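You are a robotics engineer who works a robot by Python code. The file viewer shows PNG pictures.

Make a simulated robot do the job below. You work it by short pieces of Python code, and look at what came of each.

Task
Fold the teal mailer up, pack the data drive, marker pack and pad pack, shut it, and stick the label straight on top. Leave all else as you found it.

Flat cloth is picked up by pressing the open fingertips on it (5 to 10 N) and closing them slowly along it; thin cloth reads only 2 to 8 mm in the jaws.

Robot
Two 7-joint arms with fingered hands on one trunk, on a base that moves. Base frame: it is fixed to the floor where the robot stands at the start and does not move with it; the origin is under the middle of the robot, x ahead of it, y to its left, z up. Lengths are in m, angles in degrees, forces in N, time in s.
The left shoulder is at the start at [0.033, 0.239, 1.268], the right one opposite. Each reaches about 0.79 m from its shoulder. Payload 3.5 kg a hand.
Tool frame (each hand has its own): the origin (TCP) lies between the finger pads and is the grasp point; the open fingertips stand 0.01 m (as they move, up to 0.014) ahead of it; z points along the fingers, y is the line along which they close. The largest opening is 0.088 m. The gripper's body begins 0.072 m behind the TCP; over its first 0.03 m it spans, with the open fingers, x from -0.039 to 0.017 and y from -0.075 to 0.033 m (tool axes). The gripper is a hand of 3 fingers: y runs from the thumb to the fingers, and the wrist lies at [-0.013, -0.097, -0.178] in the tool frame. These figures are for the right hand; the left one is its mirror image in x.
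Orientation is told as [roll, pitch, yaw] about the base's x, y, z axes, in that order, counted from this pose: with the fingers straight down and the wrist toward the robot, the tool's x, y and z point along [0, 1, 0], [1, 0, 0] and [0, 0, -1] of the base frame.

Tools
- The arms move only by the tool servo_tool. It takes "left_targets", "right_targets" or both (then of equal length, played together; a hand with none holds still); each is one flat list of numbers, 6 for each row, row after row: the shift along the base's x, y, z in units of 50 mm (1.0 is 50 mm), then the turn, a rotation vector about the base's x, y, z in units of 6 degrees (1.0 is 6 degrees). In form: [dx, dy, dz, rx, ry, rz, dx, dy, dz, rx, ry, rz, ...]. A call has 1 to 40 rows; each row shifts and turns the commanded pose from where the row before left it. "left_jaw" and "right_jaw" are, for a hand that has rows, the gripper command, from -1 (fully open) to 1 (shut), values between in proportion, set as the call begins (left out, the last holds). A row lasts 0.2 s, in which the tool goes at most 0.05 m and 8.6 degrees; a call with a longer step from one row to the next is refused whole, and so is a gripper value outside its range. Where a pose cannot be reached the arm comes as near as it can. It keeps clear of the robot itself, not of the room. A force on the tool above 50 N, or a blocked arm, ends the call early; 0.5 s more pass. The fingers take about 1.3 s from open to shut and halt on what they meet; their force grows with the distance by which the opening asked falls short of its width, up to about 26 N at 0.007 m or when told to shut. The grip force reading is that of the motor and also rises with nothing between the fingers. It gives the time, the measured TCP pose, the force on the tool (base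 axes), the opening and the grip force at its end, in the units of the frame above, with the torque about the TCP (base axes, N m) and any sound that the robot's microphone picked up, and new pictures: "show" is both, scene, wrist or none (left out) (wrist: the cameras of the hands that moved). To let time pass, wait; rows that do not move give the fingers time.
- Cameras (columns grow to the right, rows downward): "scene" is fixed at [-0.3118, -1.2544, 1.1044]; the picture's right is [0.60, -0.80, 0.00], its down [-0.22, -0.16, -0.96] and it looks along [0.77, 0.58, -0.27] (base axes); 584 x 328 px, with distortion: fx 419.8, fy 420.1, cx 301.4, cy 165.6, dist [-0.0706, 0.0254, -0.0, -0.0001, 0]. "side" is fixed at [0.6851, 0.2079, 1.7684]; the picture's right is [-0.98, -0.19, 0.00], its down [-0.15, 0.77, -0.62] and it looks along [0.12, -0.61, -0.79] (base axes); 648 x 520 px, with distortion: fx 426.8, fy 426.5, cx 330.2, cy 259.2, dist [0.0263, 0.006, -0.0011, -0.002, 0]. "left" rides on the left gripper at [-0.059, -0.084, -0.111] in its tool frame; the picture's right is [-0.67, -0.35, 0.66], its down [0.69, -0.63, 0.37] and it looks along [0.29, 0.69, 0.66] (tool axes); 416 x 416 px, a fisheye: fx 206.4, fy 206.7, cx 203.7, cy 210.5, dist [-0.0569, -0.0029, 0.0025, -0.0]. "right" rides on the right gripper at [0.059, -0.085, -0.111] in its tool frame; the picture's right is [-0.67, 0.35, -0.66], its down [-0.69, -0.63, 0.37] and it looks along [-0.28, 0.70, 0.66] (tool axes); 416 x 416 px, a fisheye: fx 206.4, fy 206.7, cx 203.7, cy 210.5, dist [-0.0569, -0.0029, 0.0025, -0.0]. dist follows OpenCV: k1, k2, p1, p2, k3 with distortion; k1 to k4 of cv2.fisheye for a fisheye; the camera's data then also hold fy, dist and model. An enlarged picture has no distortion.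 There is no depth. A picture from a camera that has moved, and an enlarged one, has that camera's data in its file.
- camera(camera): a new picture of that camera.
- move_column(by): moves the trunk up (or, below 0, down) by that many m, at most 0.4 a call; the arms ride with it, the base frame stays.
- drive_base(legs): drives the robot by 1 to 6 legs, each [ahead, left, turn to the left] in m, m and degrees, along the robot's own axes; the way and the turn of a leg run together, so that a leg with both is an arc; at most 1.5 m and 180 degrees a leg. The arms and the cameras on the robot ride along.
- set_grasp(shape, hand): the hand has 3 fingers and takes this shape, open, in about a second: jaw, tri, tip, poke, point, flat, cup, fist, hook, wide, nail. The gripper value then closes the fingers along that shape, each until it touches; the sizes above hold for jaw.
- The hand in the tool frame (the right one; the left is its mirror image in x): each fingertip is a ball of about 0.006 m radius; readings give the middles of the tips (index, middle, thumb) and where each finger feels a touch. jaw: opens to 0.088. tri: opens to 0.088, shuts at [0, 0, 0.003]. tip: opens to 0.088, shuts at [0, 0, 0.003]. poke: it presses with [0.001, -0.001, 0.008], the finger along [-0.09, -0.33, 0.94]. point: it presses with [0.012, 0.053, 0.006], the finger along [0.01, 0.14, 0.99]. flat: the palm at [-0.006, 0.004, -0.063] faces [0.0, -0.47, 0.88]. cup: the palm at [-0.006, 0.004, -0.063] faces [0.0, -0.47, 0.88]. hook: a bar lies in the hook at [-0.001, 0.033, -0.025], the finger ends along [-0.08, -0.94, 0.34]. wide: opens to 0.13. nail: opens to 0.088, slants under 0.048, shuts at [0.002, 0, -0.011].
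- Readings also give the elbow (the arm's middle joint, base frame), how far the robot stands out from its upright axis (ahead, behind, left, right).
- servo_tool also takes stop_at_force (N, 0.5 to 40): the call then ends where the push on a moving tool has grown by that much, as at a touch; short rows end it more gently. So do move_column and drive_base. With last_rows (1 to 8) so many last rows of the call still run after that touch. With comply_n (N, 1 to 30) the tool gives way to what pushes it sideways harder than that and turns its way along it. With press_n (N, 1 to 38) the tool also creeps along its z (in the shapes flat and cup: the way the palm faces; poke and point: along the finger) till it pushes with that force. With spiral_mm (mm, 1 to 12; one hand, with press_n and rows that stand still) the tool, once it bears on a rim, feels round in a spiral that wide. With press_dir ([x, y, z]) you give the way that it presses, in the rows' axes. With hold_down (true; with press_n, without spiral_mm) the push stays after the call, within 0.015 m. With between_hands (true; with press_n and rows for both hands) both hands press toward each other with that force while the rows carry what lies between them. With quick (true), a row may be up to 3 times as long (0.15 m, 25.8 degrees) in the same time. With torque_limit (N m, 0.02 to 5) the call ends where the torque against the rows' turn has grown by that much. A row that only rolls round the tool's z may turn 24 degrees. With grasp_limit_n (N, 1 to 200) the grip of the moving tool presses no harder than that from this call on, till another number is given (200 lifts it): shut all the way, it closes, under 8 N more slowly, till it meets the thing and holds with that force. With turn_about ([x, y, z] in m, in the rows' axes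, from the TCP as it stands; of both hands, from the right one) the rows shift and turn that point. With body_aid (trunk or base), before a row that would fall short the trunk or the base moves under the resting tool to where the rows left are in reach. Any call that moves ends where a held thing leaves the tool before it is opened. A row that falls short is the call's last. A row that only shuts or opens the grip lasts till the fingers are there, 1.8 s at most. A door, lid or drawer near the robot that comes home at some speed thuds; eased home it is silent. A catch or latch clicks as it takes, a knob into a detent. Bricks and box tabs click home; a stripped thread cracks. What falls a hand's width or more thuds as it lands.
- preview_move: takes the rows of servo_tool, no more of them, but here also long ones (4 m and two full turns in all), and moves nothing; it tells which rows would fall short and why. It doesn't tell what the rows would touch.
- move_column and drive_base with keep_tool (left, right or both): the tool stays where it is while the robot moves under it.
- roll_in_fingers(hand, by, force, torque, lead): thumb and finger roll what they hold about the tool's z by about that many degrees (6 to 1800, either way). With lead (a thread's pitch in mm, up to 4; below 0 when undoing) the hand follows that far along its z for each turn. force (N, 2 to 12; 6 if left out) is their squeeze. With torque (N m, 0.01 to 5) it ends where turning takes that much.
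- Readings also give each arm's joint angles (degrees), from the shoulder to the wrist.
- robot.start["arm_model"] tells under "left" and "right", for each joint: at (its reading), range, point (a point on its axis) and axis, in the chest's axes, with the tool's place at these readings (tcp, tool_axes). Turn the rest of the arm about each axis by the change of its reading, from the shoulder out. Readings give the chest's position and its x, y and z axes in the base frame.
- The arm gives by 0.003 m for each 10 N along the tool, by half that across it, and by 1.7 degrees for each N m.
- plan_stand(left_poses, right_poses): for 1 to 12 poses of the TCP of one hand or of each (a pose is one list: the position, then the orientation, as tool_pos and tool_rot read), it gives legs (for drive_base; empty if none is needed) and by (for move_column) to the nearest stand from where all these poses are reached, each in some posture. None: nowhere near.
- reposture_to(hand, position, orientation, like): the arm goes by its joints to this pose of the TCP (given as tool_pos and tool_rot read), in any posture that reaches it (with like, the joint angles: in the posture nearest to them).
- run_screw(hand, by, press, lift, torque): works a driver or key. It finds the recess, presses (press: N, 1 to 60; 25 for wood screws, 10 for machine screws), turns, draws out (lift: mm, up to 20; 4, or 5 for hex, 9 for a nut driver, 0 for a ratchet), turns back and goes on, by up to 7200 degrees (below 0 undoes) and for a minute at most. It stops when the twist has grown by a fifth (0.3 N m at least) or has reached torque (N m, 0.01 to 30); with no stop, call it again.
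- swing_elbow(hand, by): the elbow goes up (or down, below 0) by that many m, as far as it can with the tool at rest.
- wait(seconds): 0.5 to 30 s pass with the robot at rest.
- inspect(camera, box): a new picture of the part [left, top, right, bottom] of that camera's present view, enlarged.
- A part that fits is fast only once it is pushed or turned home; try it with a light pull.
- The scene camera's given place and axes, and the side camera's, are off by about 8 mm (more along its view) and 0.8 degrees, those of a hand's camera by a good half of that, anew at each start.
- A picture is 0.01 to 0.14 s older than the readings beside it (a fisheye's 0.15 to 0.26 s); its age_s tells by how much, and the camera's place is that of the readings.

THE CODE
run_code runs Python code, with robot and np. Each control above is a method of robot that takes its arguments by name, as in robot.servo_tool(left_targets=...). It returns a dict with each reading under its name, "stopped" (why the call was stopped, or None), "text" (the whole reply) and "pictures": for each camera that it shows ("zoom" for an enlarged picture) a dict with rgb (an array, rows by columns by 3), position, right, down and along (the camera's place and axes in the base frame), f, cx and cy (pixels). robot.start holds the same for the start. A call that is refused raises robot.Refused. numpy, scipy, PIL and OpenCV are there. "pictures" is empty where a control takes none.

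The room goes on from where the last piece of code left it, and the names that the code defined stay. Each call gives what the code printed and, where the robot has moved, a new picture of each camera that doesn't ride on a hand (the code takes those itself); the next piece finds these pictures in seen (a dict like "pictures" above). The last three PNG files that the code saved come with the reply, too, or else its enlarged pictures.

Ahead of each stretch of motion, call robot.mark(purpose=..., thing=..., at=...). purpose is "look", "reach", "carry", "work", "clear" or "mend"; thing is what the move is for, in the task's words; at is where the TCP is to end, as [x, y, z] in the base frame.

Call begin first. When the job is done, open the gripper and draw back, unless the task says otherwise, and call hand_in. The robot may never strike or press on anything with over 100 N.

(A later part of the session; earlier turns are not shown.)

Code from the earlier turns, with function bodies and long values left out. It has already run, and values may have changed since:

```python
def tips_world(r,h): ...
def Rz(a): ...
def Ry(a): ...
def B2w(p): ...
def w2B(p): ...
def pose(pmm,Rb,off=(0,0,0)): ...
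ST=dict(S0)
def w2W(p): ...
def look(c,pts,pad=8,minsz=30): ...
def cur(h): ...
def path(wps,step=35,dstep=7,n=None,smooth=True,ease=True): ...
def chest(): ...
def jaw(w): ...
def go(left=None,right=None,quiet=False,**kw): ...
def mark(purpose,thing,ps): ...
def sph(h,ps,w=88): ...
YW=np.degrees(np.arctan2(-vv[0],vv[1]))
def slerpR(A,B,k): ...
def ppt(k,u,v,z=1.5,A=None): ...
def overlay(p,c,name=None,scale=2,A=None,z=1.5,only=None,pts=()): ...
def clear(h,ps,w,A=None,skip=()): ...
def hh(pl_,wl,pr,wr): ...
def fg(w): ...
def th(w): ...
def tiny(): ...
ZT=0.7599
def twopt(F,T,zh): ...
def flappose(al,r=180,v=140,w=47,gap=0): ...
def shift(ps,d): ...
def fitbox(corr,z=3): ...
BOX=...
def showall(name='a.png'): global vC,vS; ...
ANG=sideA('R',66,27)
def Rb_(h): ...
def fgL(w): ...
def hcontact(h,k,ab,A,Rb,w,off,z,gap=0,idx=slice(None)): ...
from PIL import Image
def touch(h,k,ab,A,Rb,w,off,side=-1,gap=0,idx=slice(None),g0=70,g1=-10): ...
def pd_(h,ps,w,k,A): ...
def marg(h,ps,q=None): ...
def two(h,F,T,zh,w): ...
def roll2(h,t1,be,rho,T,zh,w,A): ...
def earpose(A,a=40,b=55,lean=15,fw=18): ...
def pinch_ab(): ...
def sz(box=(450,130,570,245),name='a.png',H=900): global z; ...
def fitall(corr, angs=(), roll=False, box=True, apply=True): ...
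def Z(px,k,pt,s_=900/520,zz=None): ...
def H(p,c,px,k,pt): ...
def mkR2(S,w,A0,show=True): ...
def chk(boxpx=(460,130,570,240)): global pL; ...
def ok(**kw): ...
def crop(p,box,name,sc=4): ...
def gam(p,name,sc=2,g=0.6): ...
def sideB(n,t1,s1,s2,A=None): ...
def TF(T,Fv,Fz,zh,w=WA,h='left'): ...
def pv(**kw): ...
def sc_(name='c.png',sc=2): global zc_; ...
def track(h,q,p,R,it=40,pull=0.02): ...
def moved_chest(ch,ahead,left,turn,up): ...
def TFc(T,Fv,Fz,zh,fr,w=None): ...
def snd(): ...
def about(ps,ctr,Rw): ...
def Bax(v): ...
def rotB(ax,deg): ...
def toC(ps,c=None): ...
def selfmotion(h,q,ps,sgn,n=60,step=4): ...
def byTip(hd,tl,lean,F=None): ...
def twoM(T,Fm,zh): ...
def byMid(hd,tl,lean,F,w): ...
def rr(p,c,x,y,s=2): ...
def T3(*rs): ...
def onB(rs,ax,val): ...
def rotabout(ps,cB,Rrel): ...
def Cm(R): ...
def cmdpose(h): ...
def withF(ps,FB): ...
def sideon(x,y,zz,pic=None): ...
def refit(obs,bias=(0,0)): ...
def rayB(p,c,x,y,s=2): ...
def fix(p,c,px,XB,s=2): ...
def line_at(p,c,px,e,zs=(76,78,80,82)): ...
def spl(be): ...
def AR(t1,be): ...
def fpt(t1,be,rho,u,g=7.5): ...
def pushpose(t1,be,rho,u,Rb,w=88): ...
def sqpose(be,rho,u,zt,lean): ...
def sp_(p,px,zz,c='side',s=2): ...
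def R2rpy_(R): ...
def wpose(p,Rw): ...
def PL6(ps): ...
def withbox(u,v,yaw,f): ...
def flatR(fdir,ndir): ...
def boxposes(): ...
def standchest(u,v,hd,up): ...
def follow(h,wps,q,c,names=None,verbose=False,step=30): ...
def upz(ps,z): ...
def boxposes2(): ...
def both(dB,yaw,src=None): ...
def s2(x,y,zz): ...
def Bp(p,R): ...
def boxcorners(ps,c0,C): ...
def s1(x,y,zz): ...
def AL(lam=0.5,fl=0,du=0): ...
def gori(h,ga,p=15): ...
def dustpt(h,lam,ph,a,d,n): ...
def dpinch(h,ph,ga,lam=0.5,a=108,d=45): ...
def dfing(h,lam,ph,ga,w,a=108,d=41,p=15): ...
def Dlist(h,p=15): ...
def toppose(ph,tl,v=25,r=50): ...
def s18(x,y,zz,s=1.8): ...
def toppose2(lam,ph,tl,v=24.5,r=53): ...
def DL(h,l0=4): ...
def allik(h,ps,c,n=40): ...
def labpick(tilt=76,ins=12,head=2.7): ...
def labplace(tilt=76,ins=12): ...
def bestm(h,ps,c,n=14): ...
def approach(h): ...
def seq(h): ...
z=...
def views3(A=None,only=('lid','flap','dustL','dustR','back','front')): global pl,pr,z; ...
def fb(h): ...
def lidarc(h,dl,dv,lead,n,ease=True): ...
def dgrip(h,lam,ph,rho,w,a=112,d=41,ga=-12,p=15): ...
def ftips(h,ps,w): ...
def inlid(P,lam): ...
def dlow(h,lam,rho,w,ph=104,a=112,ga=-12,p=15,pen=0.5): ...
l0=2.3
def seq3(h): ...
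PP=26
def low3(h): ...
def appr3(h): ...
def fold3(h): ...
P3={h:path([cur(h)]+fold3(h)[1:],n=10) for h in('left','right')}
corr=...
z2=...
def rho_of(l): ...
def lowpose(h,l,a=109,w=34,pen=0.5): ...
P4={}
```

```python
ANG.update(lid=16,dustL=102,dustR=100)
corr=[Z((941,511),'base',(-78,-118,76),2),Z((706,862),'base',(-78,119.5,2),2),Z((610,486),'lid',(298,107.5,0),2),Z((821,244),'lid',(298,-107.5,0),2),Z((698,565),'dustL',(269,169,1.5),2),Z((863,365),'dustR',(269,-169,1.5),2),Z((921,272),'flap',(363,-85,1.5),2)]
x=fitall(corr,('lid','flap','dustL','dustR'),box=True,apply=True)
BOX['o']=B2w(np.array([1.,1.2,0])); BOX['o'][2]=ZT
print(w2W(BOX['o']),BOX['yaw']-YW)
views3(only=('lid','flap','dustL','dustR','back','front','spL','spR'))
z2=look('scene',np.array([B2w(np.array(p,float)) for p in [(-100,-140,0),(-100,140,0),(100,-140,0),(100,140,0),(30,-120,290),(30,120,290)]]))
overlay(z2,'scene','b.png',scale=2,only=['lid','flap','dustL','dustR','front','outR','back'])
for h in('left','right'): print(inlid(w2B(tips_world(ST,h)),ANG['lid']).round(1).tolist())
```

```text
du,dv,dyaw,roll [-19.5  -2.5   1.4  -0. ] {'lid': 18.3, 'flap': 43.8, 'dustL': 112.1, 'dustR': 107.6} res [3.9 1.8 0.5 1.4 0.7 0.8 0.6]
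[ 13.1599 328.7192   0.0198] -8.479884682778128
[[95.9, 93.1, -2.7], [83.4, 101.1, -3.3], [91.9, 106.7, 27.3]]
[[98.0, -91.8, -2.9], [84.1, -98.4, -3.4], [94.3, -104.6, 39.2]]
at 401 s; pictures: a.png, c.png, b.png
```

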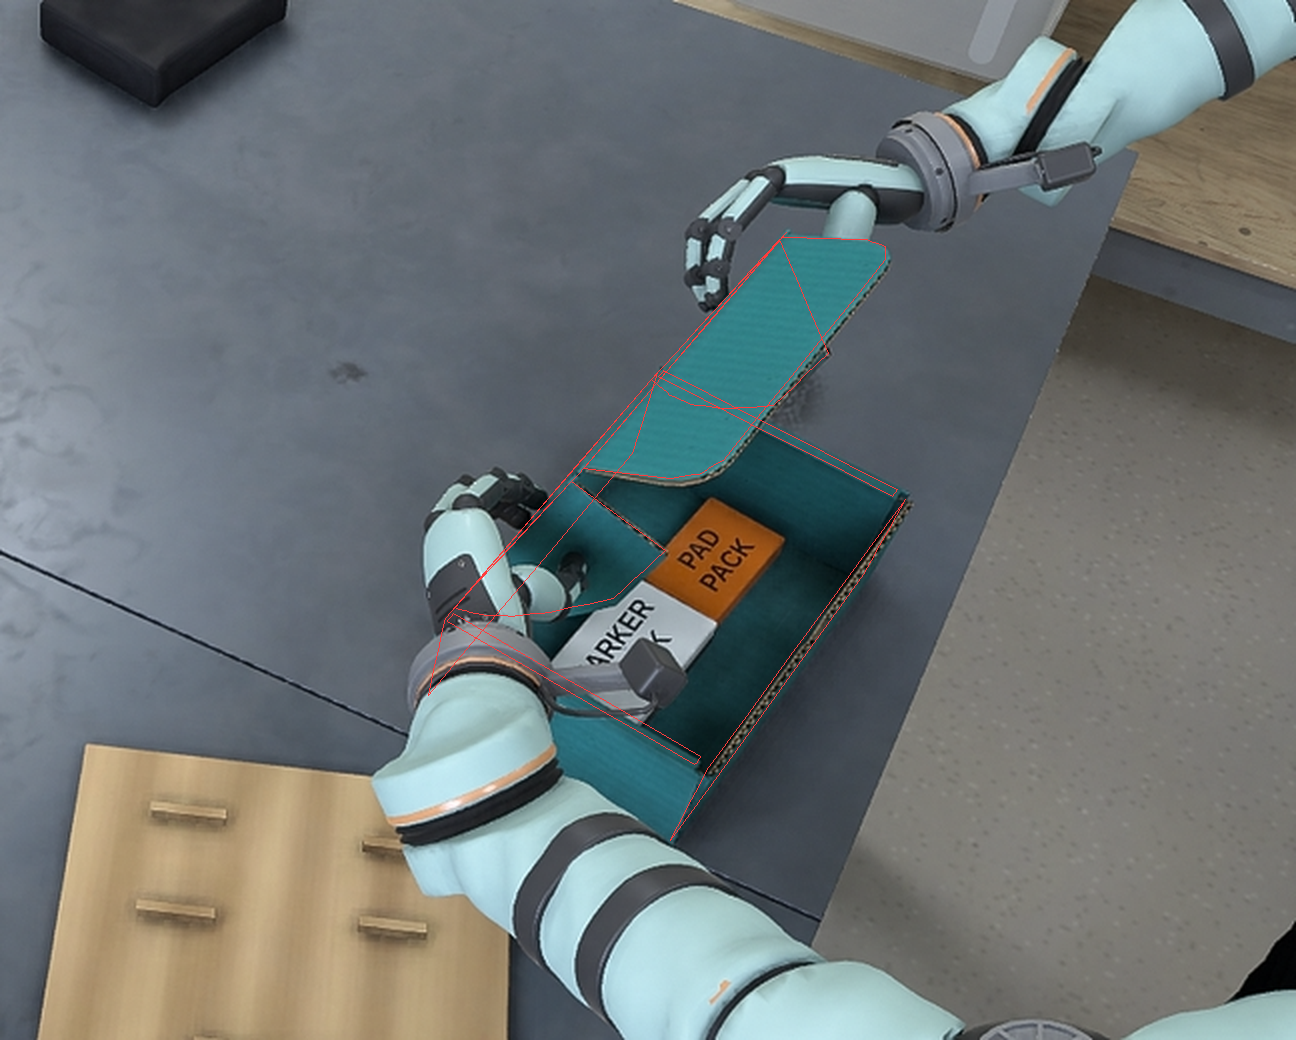

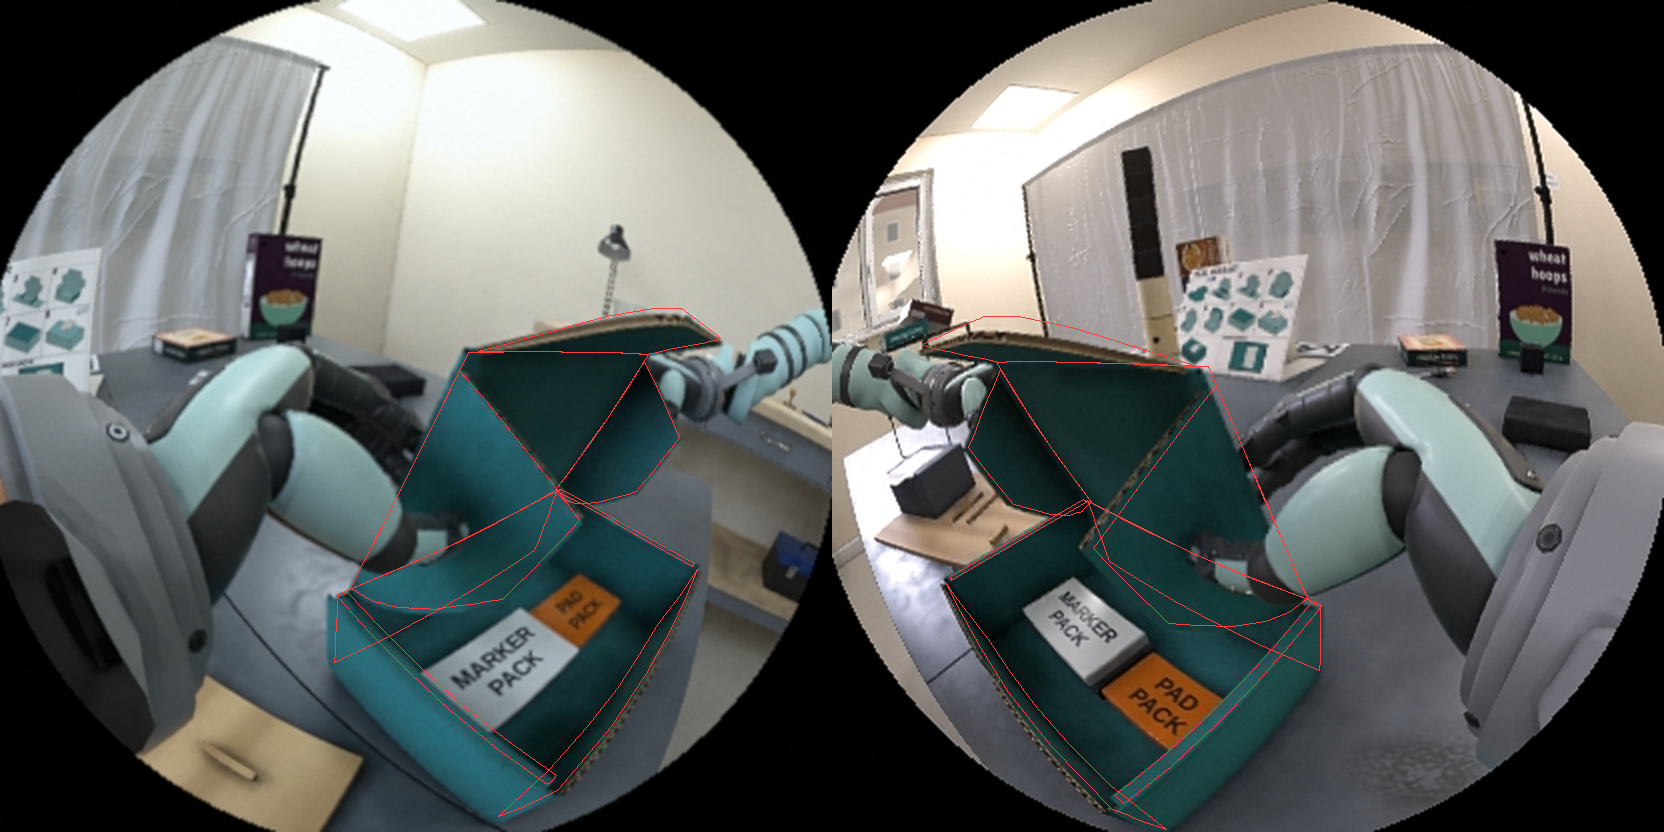

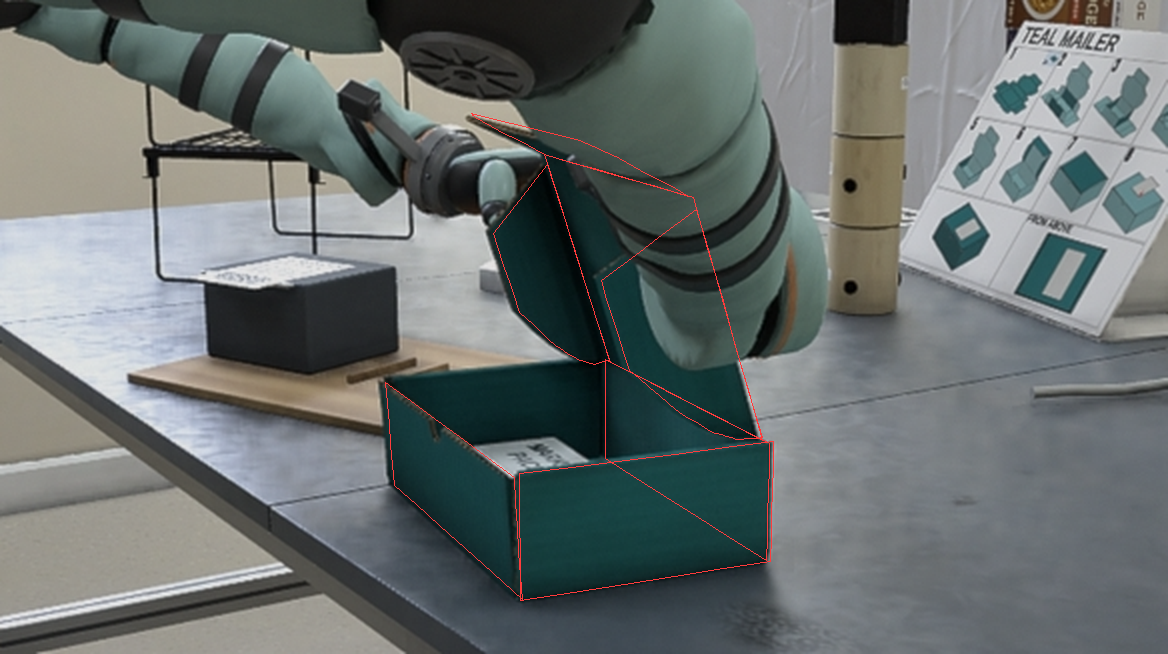

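```python
def lowrel(h,dl,s,dlt=0,lam0=None):
    lam0=ANG['lid'] if lam0 is None else lam0
    p=rotabout(cur(h),(76.5,0,74.5),Ry(-dl)); l=np.radians(lam0+dl)
    p=shift(p,(s*np.sin(l),0,-s*np.cos(l)))
    if dlt:
        m=w2B(p[0]+p[1]@np.array(ST[h+'_fingertips'][1])); p=rotabout(p,tuple(m),Ry(dlt))
    return p
S_=[(0.5,2.5),(2.5,5),(5.5,7.5),(9,9.5),(12.5,11.5),(16,13),(19,14),(21,14.5)]
P5={h:[lowrel(h,dl,s,0.15*dl) for dl,s in S_] for h in('left','right')}
print([w2B(p[0]).round(1).tolist() for p in [cur('left')]+P5['left']])
print(clear('left',P5['left'][-1],30,AL(39,44,105),skip=('base','lid','dustL')),sph('left',P5['left'][-1],30)[0][-3].round())
mark('work','mailer lid',P5['left'][-1])
if ok(**P5): r=go(**P5)
views3(AL(39,44,107),only=('lid','flap','dustL','dustR','back','front','spL','spR'))
```

```text
[[34.6, 103.5, 157.9], [34.7, 103.5, 155.2], [32.8, 103.5, 151.4], [29.9, 103.5, 146.9], [26.5, 103.5, 142.3], [23.4, 103.5, 137.6], [20.5, 103.5, 133.2], [18.1, 103.5, 129.5], [16.5, 103.5, 127.2]]
{'spL': (33, 0), 'inL': (35, 0), 'outL': (36, 0)} [-60. 290. 152.]
t 403.3 stopped None
left B [ 14.4 102.9 126. ] z [ 0.05 -0.87 -0.5 ] y [ 0.79 -0.27  0.55] F_B [0.2 1.  1.3] w 0.0295 grip 0.9 q [ 55.  56. -68.  74.   3.  43.  84.]
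    tips [[27.7, 91.5, 139.8], [35.3, 98.8, 129.3], [-1.6, 106.8, 111.9]]
right B [  11.6 -101.7  127. ] z [ 0.09  0.87 -0.48] y [0.8  0.22 0.56] F_B [-0.6 -2.2  2.4] w 0.0282 grip 0.5 q [ 61.  52. -79.  87.  57.  26.  42.]
    tips [[25.8, -90.8, 140.1], [33.9, -97.2, 129.7], [-5.8, -104.8, 113.7]]
   | left_touch: [[-0.0055, 0.016, 0.0038], [0.0076, 0.0147, 0.0058], [-0.0023, -0.0183, 0.0077]]
   | right_touch: [[0.0044, 0.0164, 0.0055], [-0.0093, 0.0145, 0.0042], [0.0027, -0.0229, 0.0093]]
   | left joints allow a turn about the tool's z of: [50.0, -80.0]
   | right joints allow a turn about the tool's z of: [10.0, -90.0]
at 403 s; pictures: scene, side, a.png, c.png
```

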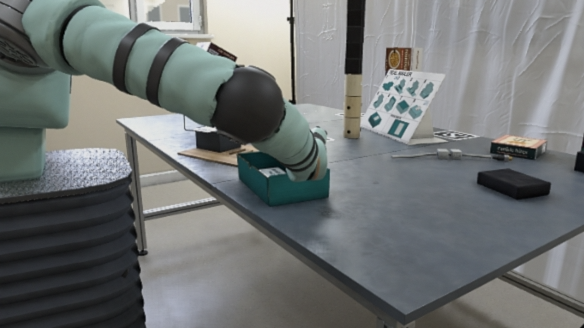

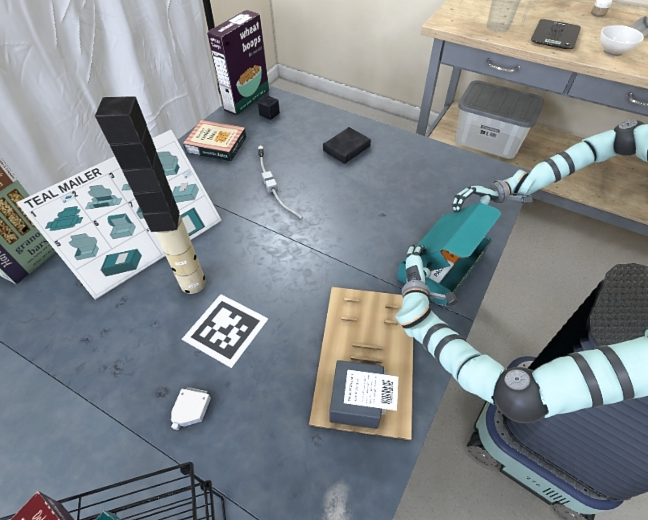

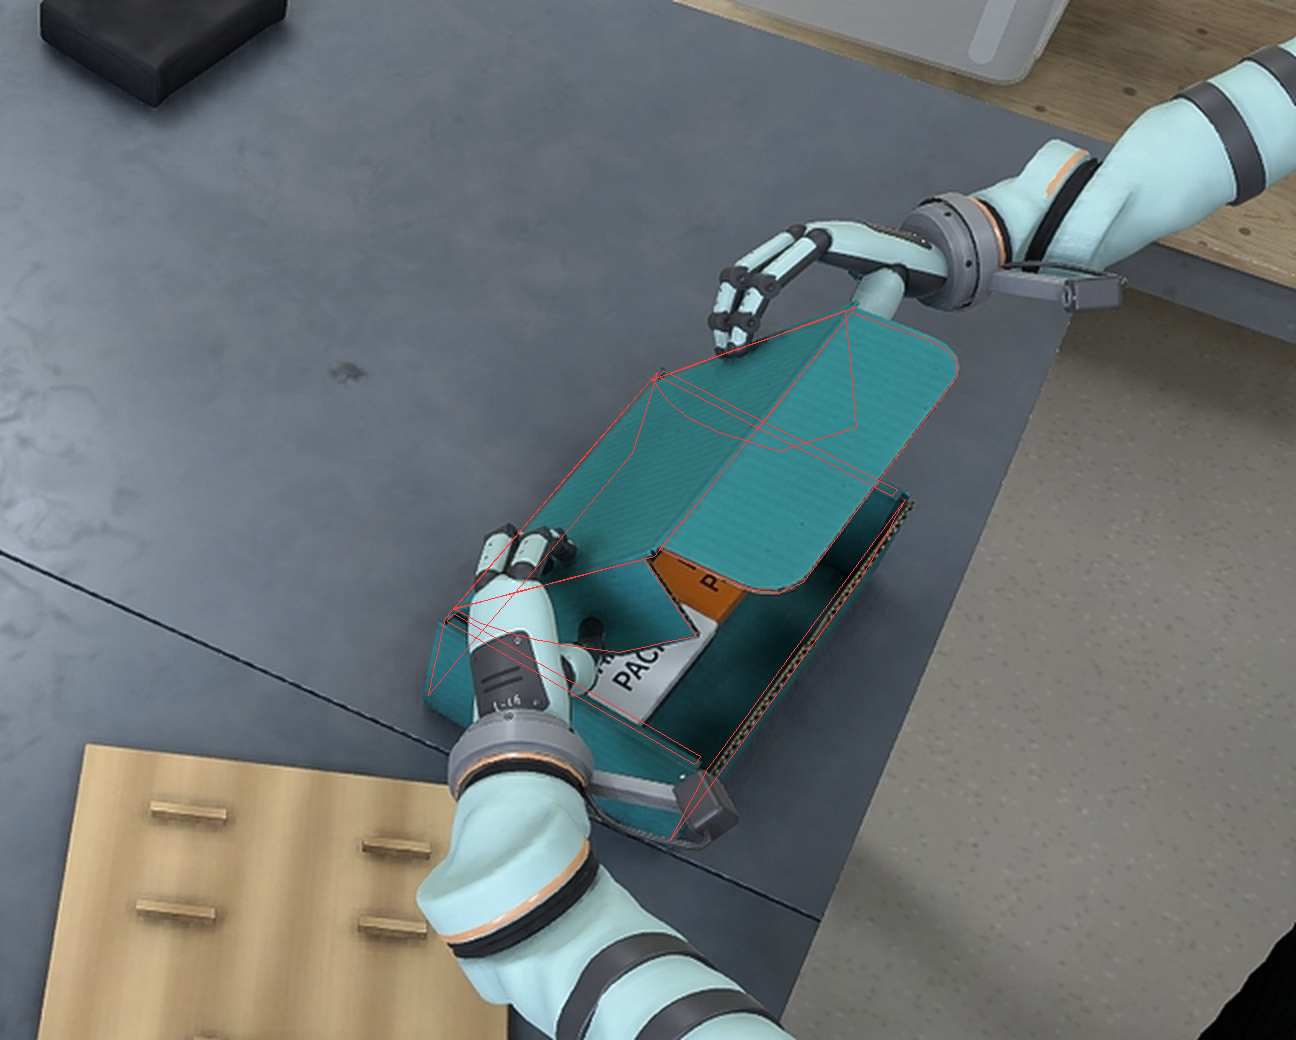

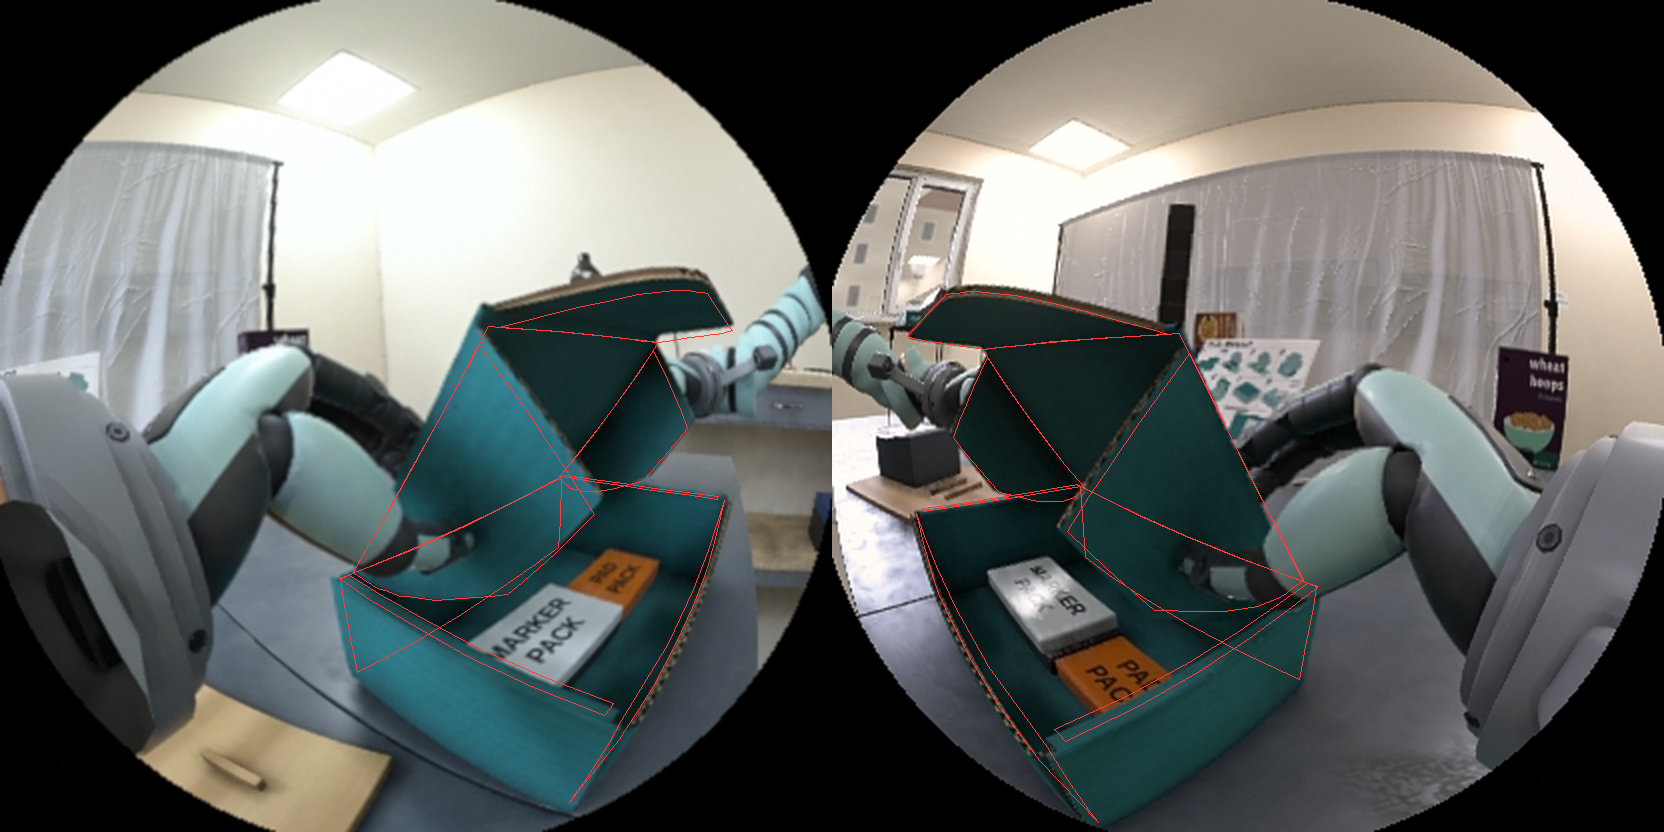

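```python
ANG.update(lid=39,dustL=108,dustR=105)
corr=[Z((425,702),'base',(78,119.5,2),2),Z((674,841),'base',(-78,119.5,2),2),Z((652,553),'lid',(298,107.5,0),2),Z((854,305),'lid',(298,-107.5,0),2),Z((697,634),'dustL',(269,169,1.5),2),Z((806,579),'flap',(363,85,1.5),2),Z((957,372),'flap',(363,-85,1.5),2),Z((452,610),'lid',(147.5,107.5,0),2),Z((657,375),'lid',(147.5,-107.5,0),2)]
x=fitall(corr,('lid','flap','dustL'),box=True,apply=True)
BOX['o']=B2w(np.array([1.,1.2,0])); BOX['o'][2]=ZT
for h in('left','right'): print(inlid(w2B(tips_world(ST,h)),ANG['lid']).round(1).tolist())
a=robot.inspect(camera='left',box=[190,230,380,400])['pictures']['zoom']; b=robot.inspect(camera='right',box=[30,230,220,400])['pictures']['zoom']
ia=Image.fromarray(np.clip(255*(a['rgb']/255.)**0.6,0,255).astype(np.uint8)); ib=Image.fromarray(np.clip(255*(b['rgb']/255.)**0.6,0,255).astype(np.uint8))
im=Image.new('RGB',(ia.width*4,ia.height*2)); im.paste(ia.resize((ia.width*2,ia.height*2),Image.BICUBIC),(0,0)); im.paste(ib.resize((ib.width*2,ib.height*2),Image.BICUBIC),(ia.width*2,0)); im.save('a.png'); print(im.size)
za,zb=a,b
```

```text
du,dv,dyaw,roll [-1.5  0.2  0.2  0. ] {'lid': 38.3, 'flap': 43.4, 'dustL': 107.4} res [1.3 3.8 0.9 1.2 0.9 0.5 0.6 1.1 4.9]
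[[81.0, 90.0, -2.9], [68.0, 97.3, -2.3], [77.3, 105.5, 37.4]]
[[82.7, -92.3, -1.1], [69.6, -98.7, -1.0], [81.6, -106.2, 40.1]]
(1664, 832)
at 403 s; pictures: a.png
```

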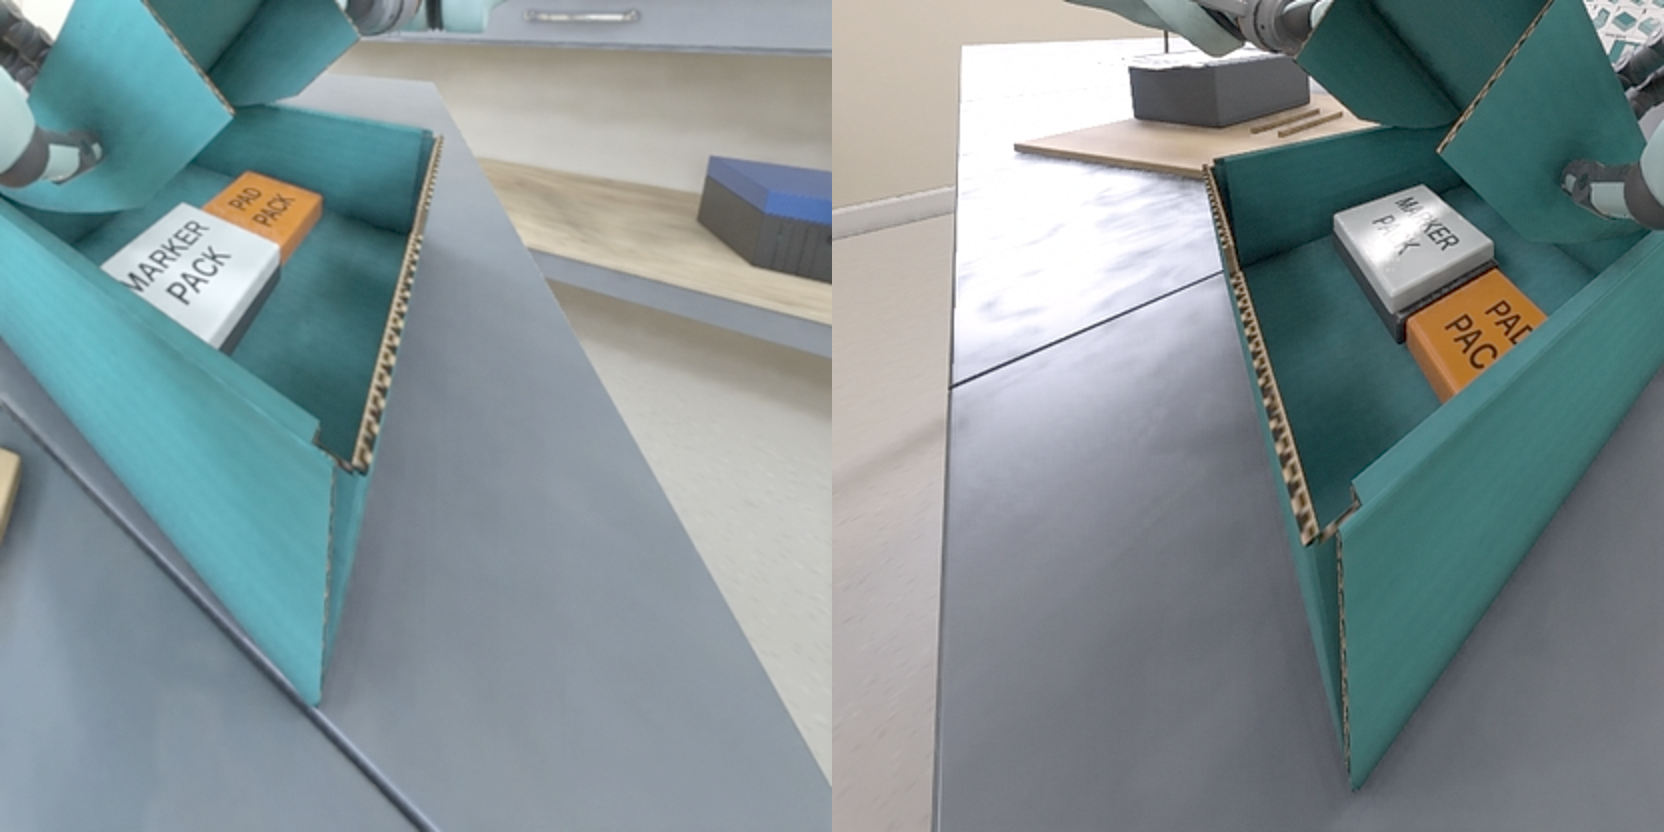

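```python
def zb_(p,c,x,y,zz):
    o,d=rayB(p,c,x,y,2); return (o+d*(zz-o[2])/d[2]).round(1)
for zz in(20,25,30): print('pad',zz,zb_(za,'left',249,171,zz),zb_(za,'left',322,199,zz))
print('floor/wall right',zb_(za,'left',330,211,3))
for zz in(36,42,48): print('marker',zz,zb_(zb,'right',1333-832,213,zz),zb_(zb,'right',1423-832,184,zz))
print('floor/wall left',zb_(zb,'right',1300-832,246,3))
print('front wall top L',zb_(za,'left',362,468,72),'R',zb_(za,'left',440,140,72),' right cam R',zb_(zb,'right',1312-832,540,72),'L',zb_(zb,'right',1207-832,168,72))
print(T3(rayB(za,'left',362,468,2),rayB(zb,'right',1207-832,168,2)),T3(rayB(za,'left',440,140,2),rayB(zb,'right',1312-832,540,2)))
ch=chest(); print('robot in B',w2B(np.array([*ST['robot x, y, heading'][:2],ZT])).round(),ST['robot x, y, heading'][2]-BOX['yaw'])
```

```text
pad 20 [  16.2 -102.9   20. ] [-34.  -94.7  20. ]
pad 25 [ 12.8 -93.2  25. ] [-35.9 -85.3  25. ]
pad 30 [  9.4 -83.6  30. ] [-37.7 -75.9  30. ]
floor/wall right [ -35.5 -112.8    3. ]
marker 36 [-34.8  73.2  36. ] [19.2 70.9 36. ]
marker 42 [-37.5  62.   42. ] [14.2 59.8 42. ]
marker 48 [-40.2  50.8  48. ] [ 9.2 48.6 48. ]
floor/wall left [-45.4 105.9   3. ]
front wall top L [-84.3 114.   72. ] R [ -86.5 -113.6   72. ]  right cam R [ -86.1 -117.3   72. ] L [-83.9 104.   72. ]
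(array([-126516.8,   60776.1,   68473.1]), np.float64(255.7)) (array([ -23485. , -142915.7,   70251.9]), np.float64(239.6))
robot in B [-555.  -68.    0.] 2.336041292637862
at 403 s; pictures: none, as the robot has not moved
```

```python
S_=[(1.5,1),(4.5,2),(8,2.7),(11.5,3),(14,3)]
P6={h:[lowrel(h,dl,s,0.5*dl) for dl,s in S_] for h in('left','right')}
def tipsat(h,ps): return w2B(ps[0]+np.array(ST[h+'_fingertips'])@ps[1].T)
for h in P6: print(h,tipsat(h,P6[h][-1]).round().tolist(),(Rz(-BOX['yaw'])@P6[h][-1][1]).T.round(2).tolist())
def Apose(lam,a=73,v=-93,w=56,rho=44,ga=-35,p=26,dep=-2.0):
    R=Ry(-rho)@gori('right',ga,p); l=np.radians(lam)
    P=np.array([76.5-a*np.sin(l)-dep*np.cos(l),v,74.5+a*np.cos(l)-dep*np.sin(l)])
    ps=pose(tuple(P),R,fg(w)); d=inlid(ftips('right',ps,w),lam)[:2,2].max()-dep
    return shift(ps,(d*np.cos(l),0,d*np.sin(l)))
def Bpose(lam,fl,r,rho,v=-40,w=60,n=6,p=60,ga=8):
    return pose(tuple(ppt('flap',298+r,v,-n,AL(lam,fl,90))),Ry(-rho)@gori('left',ga,p),th(w))
TK=[(52,43,58,0),(52,60,53,4),(52,77,48,10),(56,95,46,17),(62,112,44,22),(71,110,38,25)]
for lam,fl,r_,rho in TK:
    b=Bpose(lam,fl,r_,rho); a=Apose(lam)
    print((lam,fl),'thumb',ftips('left',b,60)[2].round(),clear('left',b,60,AL(lam,fl,90),skip=('base',)),'hh',hh(b,60,a,56),'A',clear('right',a,56,AL(lam,fl,90),skip=('base','lid')))
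print(ftips('right',Apose(52),56).round().tolist(),ftips('right',Apose(90),56).round().tolist(),clear('right',Apose(90),56,AL(90,90,90),skip=('base','lid')))
e=P6['left'][-1]; hov=Bpose(52,43,58,0,n=22)
Lw=[e,shift(e,(3,22,10)),Bp((-35,125,190),slerpR(e[1],hov[1],0.45)),Bp((-55,60,208),slerpR(e[1],hov[1],0.85)),hov]
PL=path(Lw,n=14); print([list(clear('left',p,60 if i>1 else 40,AL(52,43,90),skip=('base',)).items())[0] for i,p in enumerate(PL)])
print(pv(left=P6['left']+Lw[1:]+[Bpose(*t) for t in TK]))
print(pv(right=P6['right']+[Apose(l) for l in(52,62,71,90)]))
out,q2=follow('left',[cur('left')]+Lw+[Bpose(*t) for t in TK],np.array(ST['left_joint angles'],float),ch,verbose=True)
out,q2=follow('right',[cur('right'),P6['right'][-1]]+[Apose(l) for l in(52,71,90)],np.array(ST['right_joint angles'],float),ch,verbose=True)
```

```text
left [[18.0, 90.0, 126.0], [27.0, 97.0, 116.0], [-8.0, 105.0, 94.0]] [[0.69, 0.42, -0.59], [0.72, -0.27, 0.64], [0.1, -0.87, -0.49]]
right [[15.0, -92.0, 125.0], [24.0, -99.0, 116.0], [-13.0, -106.0, 95.0]] [[-0.67, 0.44, 0.6], [0.73, 0.22, 0.65], [0.15, 0.87, -0.47]]
(52, 43) thumb [-101.  -40.  168.] {'lid': (-2, 23), 'flap': (0, 0), 'dustR': (67, 12)} hh 71 A {'dustR': (6, 23), 'outR': (11, 0), 'spR': (11, 0)}
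(52, 60) thumb [-94. -40. 152.] {'lid': (-6, 23), 'flap': (0, 0), 'dustR': (66, 12)} hh 63 A {'dustR': (6, 23), 'outR': (11, 0), 'spR': (11, 0)}
(52, 77) thumb [-84. -40. 141.] {'lid': (-3, 23), 'flap': (0, 0), 'front': (64, 0)} hh 58 A {'dustR': (6, 23), 'outR': (11, 0), 'spR': (11, 0)}
(56, 95) thumb [-77. -40. 120.] {'lid': (-2, 23), 'flap': (0, 0), 'front': (43, 0)} hh 52 A {'dustR': (5, 24), 'outR': (9, 0), 'spR': (9, 0)}
(62, 112) thumb [-69. -40. 100.] {'flap': (0, 0), 'lid': (0, 23), 'front': (25, 0)} hh 47 A {'dustR': (5, 24), 'outR': (7, 0), 'spR': (9, 0)}
(71, 110) thumb [-73. -40.  84.] {'flap': (-1, 0), 'lid': (0, 23), 'front': (8, 0)} hh 46 A {'dustR': (5, 24), 'outR': (7, 0), 'fearR': (10, 0)}
[[15.0, -91.0, 125.0], [26.0, -95.0, 118.0], [-21.0, -132.0, 84.0]] [[-2.0, -91.0, 84.0], [9.0, -95.0, 76.0], [-39.0, -132.0, 43.0]] {'dustR': (5, 24), 'outR': (7, 0), 'inR': (7, 24)}
[('lid', (12, 12)), ('dustL', (18, 0)), ('dustL', (23, 0)), ('dustL', (23, 0)), ('lid', (24, 0)), ('flap', (23, 0)), ('flap', (20, 0)), ('flap', (24, 0)), ('flap', (31, 0)), ('flap', (35, 0)), ('lid', (33, 23)), ('lid', (26, 23)), ('lid', (18, 23)), ('lid', (10, 23))]
every row is in reach
every row is in reach
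0 err 0.0 margin 70 [ 50.  53. -63.  72.   2.  46.  74.] elbowC [261. 436. -96.] wristC [ 514.  335. -186.]
1 err 0.0 margin 69 [ 51.  56. -64.  71.   1.  49.  75.] elbowC [258. 444. -86.] wristC [ 517.  357. -176.]
2 err 0.0 margin 33 [ 59.  79. -69. 111.  22.  -1. 101.] elbowC [205. 503.  10.] wristC [421. 326. -57.]
3 err 0.0 margin 20 [ 80.  72. -78. 124.  51. -47. 120.] elbowC [252. 467.  56.] wristC [383. 216.   8.]
4 err 0.0 margin 20 [ 85.  52. -80. 120.  58. -72. 138.] elbowC [322. 383.  45.] wristC [374. 103.   2.]
5 err 0.0 margin 25 [ 83.  51. -81. 119.  55. -71. 138.] elbowC [324. 382.  34.] wristC [377. 103. -14.]
6 err 0.0 margin 25 [ 80.  50. -81. 119.  47. -71. 140.] elbowC [325. 381.  17.] wristC [377. 104. -35.]
7 err 0.0 margin 26 [ 77.  48. -82. 118.  37. -72. 142.] elbowC [324. 381.  -1.] wristC [375. 104. -56.]
8 err 0.0 margin 27 [ 72.  47. -82. 117.  24. -73. 145.] elbowC [322. 380. -28.] wristC [371. 104. -91.]
9 err 0.0 margin 25 [ 68.  45. -84. 114.  14. -72. 147.] elbowC [319. 377. -49.] wristC [ 374.  104. -121.]
10 err 0.0 margin 23 [ 65.  43. -84. 113.   7. -73. 149.] elbowC [315. 376. -67.] wristC [ 368.  105. -146.]
0 err 0.0 margin 59 [ 56.  50. -77.  85.  52.  33.  35.] elbowC [ 282. -413.  -85.] wristC [ 479. -237. -196.]
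1 err 0.0 margin 47 [  77.   52. -100.   78.   30.   41.   56.] elbowC [ 314. -394.   -3.] wristC [ 523. -259. -148.]
2 err 0.0 margin 48 [ 74.  51. -99.  78.  30.  41.  53.] elbowC [ 312. -395.  -17.] wristC [ 514. -258. -169.]
3 err 0.0 margin 48 [ 71.  49. -99.  76.  30.  42.  51.] elbowC [ 312. -391.  -33.] wristC [ 511. -258. -191.]
at 403 s; pictures: scene, side
```

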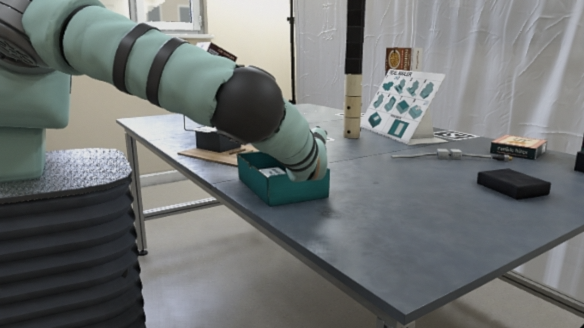

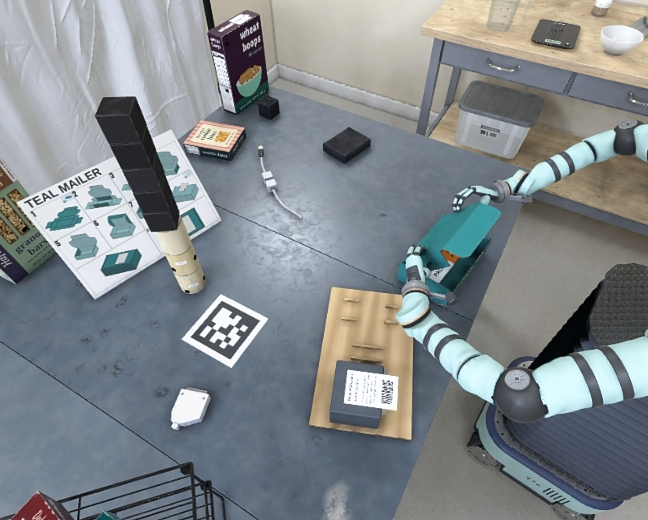

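```python
mark('work','mailer lid',P6['left'][-1])
if ok(**P6): r=go(**P6)
ANG.update(lid=52.3)
views3(AL(52.3,43,107),only=('lid','flap','dustL','dustR','back','front','spL','spR'))
for h in('left','right'): print(inlid(w2B(tips_world(ST,h)),ANG['lid']).round(1).tolist())
```

```text
t 404.7 stopped None
left B [  6.9 101.4 112.2] z [ 0.1  -0.87 -0.48] y [ 0.72 -0.27  0.64] F_B [0.8 2.1 0.9] w 0.0295 grip 0.0 q [ 50.  53. -63.  72.   2.  46.  74.]
    tips [[17.9, 90.9, 127.1], [27.7, 95.3, 117.9], [-7.3, 105.3, 96.3]]
right B [   3.9 -102.5  110.8] z [ 0.15  0.87 -0.46] y [0.72 0.22 0.65] F_B [-0.6 -2.   3.2] w 0.0287 grip 0.6 q [ 56.  50. -76.  85.  52.  32.  35.]
    tips [[16.4, -91.7, 125.6], [25.8, -98.4, 117.6], [-11.6, -105.9, 95.4]]
   | left_touch: [-, [0.0085, 0.0153, 0.0056], [-0.0011, -0.0197, 0.0075]]
   | right_touch: [[0.0052, 0.016, 0.0045], [-0.0099, 0.0173, 0.0053], [0.0019, -0.0238, 0.0088]]
   | left joints allow a turn about the tool's z of: [50.0, -180.0]
   | right joints allow a turn about the tool's z of: [10.0, -250.0]
[[78.6, 90.9, -5.8], [65.1, 95.3, -4.5], [79.7, 105.3, 34.0]]
[[78.8, -91.7, -3.7], [66.5, -98.4, -3.1], [82.5, -105.9, 37.3]]
at 405 s; pictures: scene, side, a.png, c.png
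```

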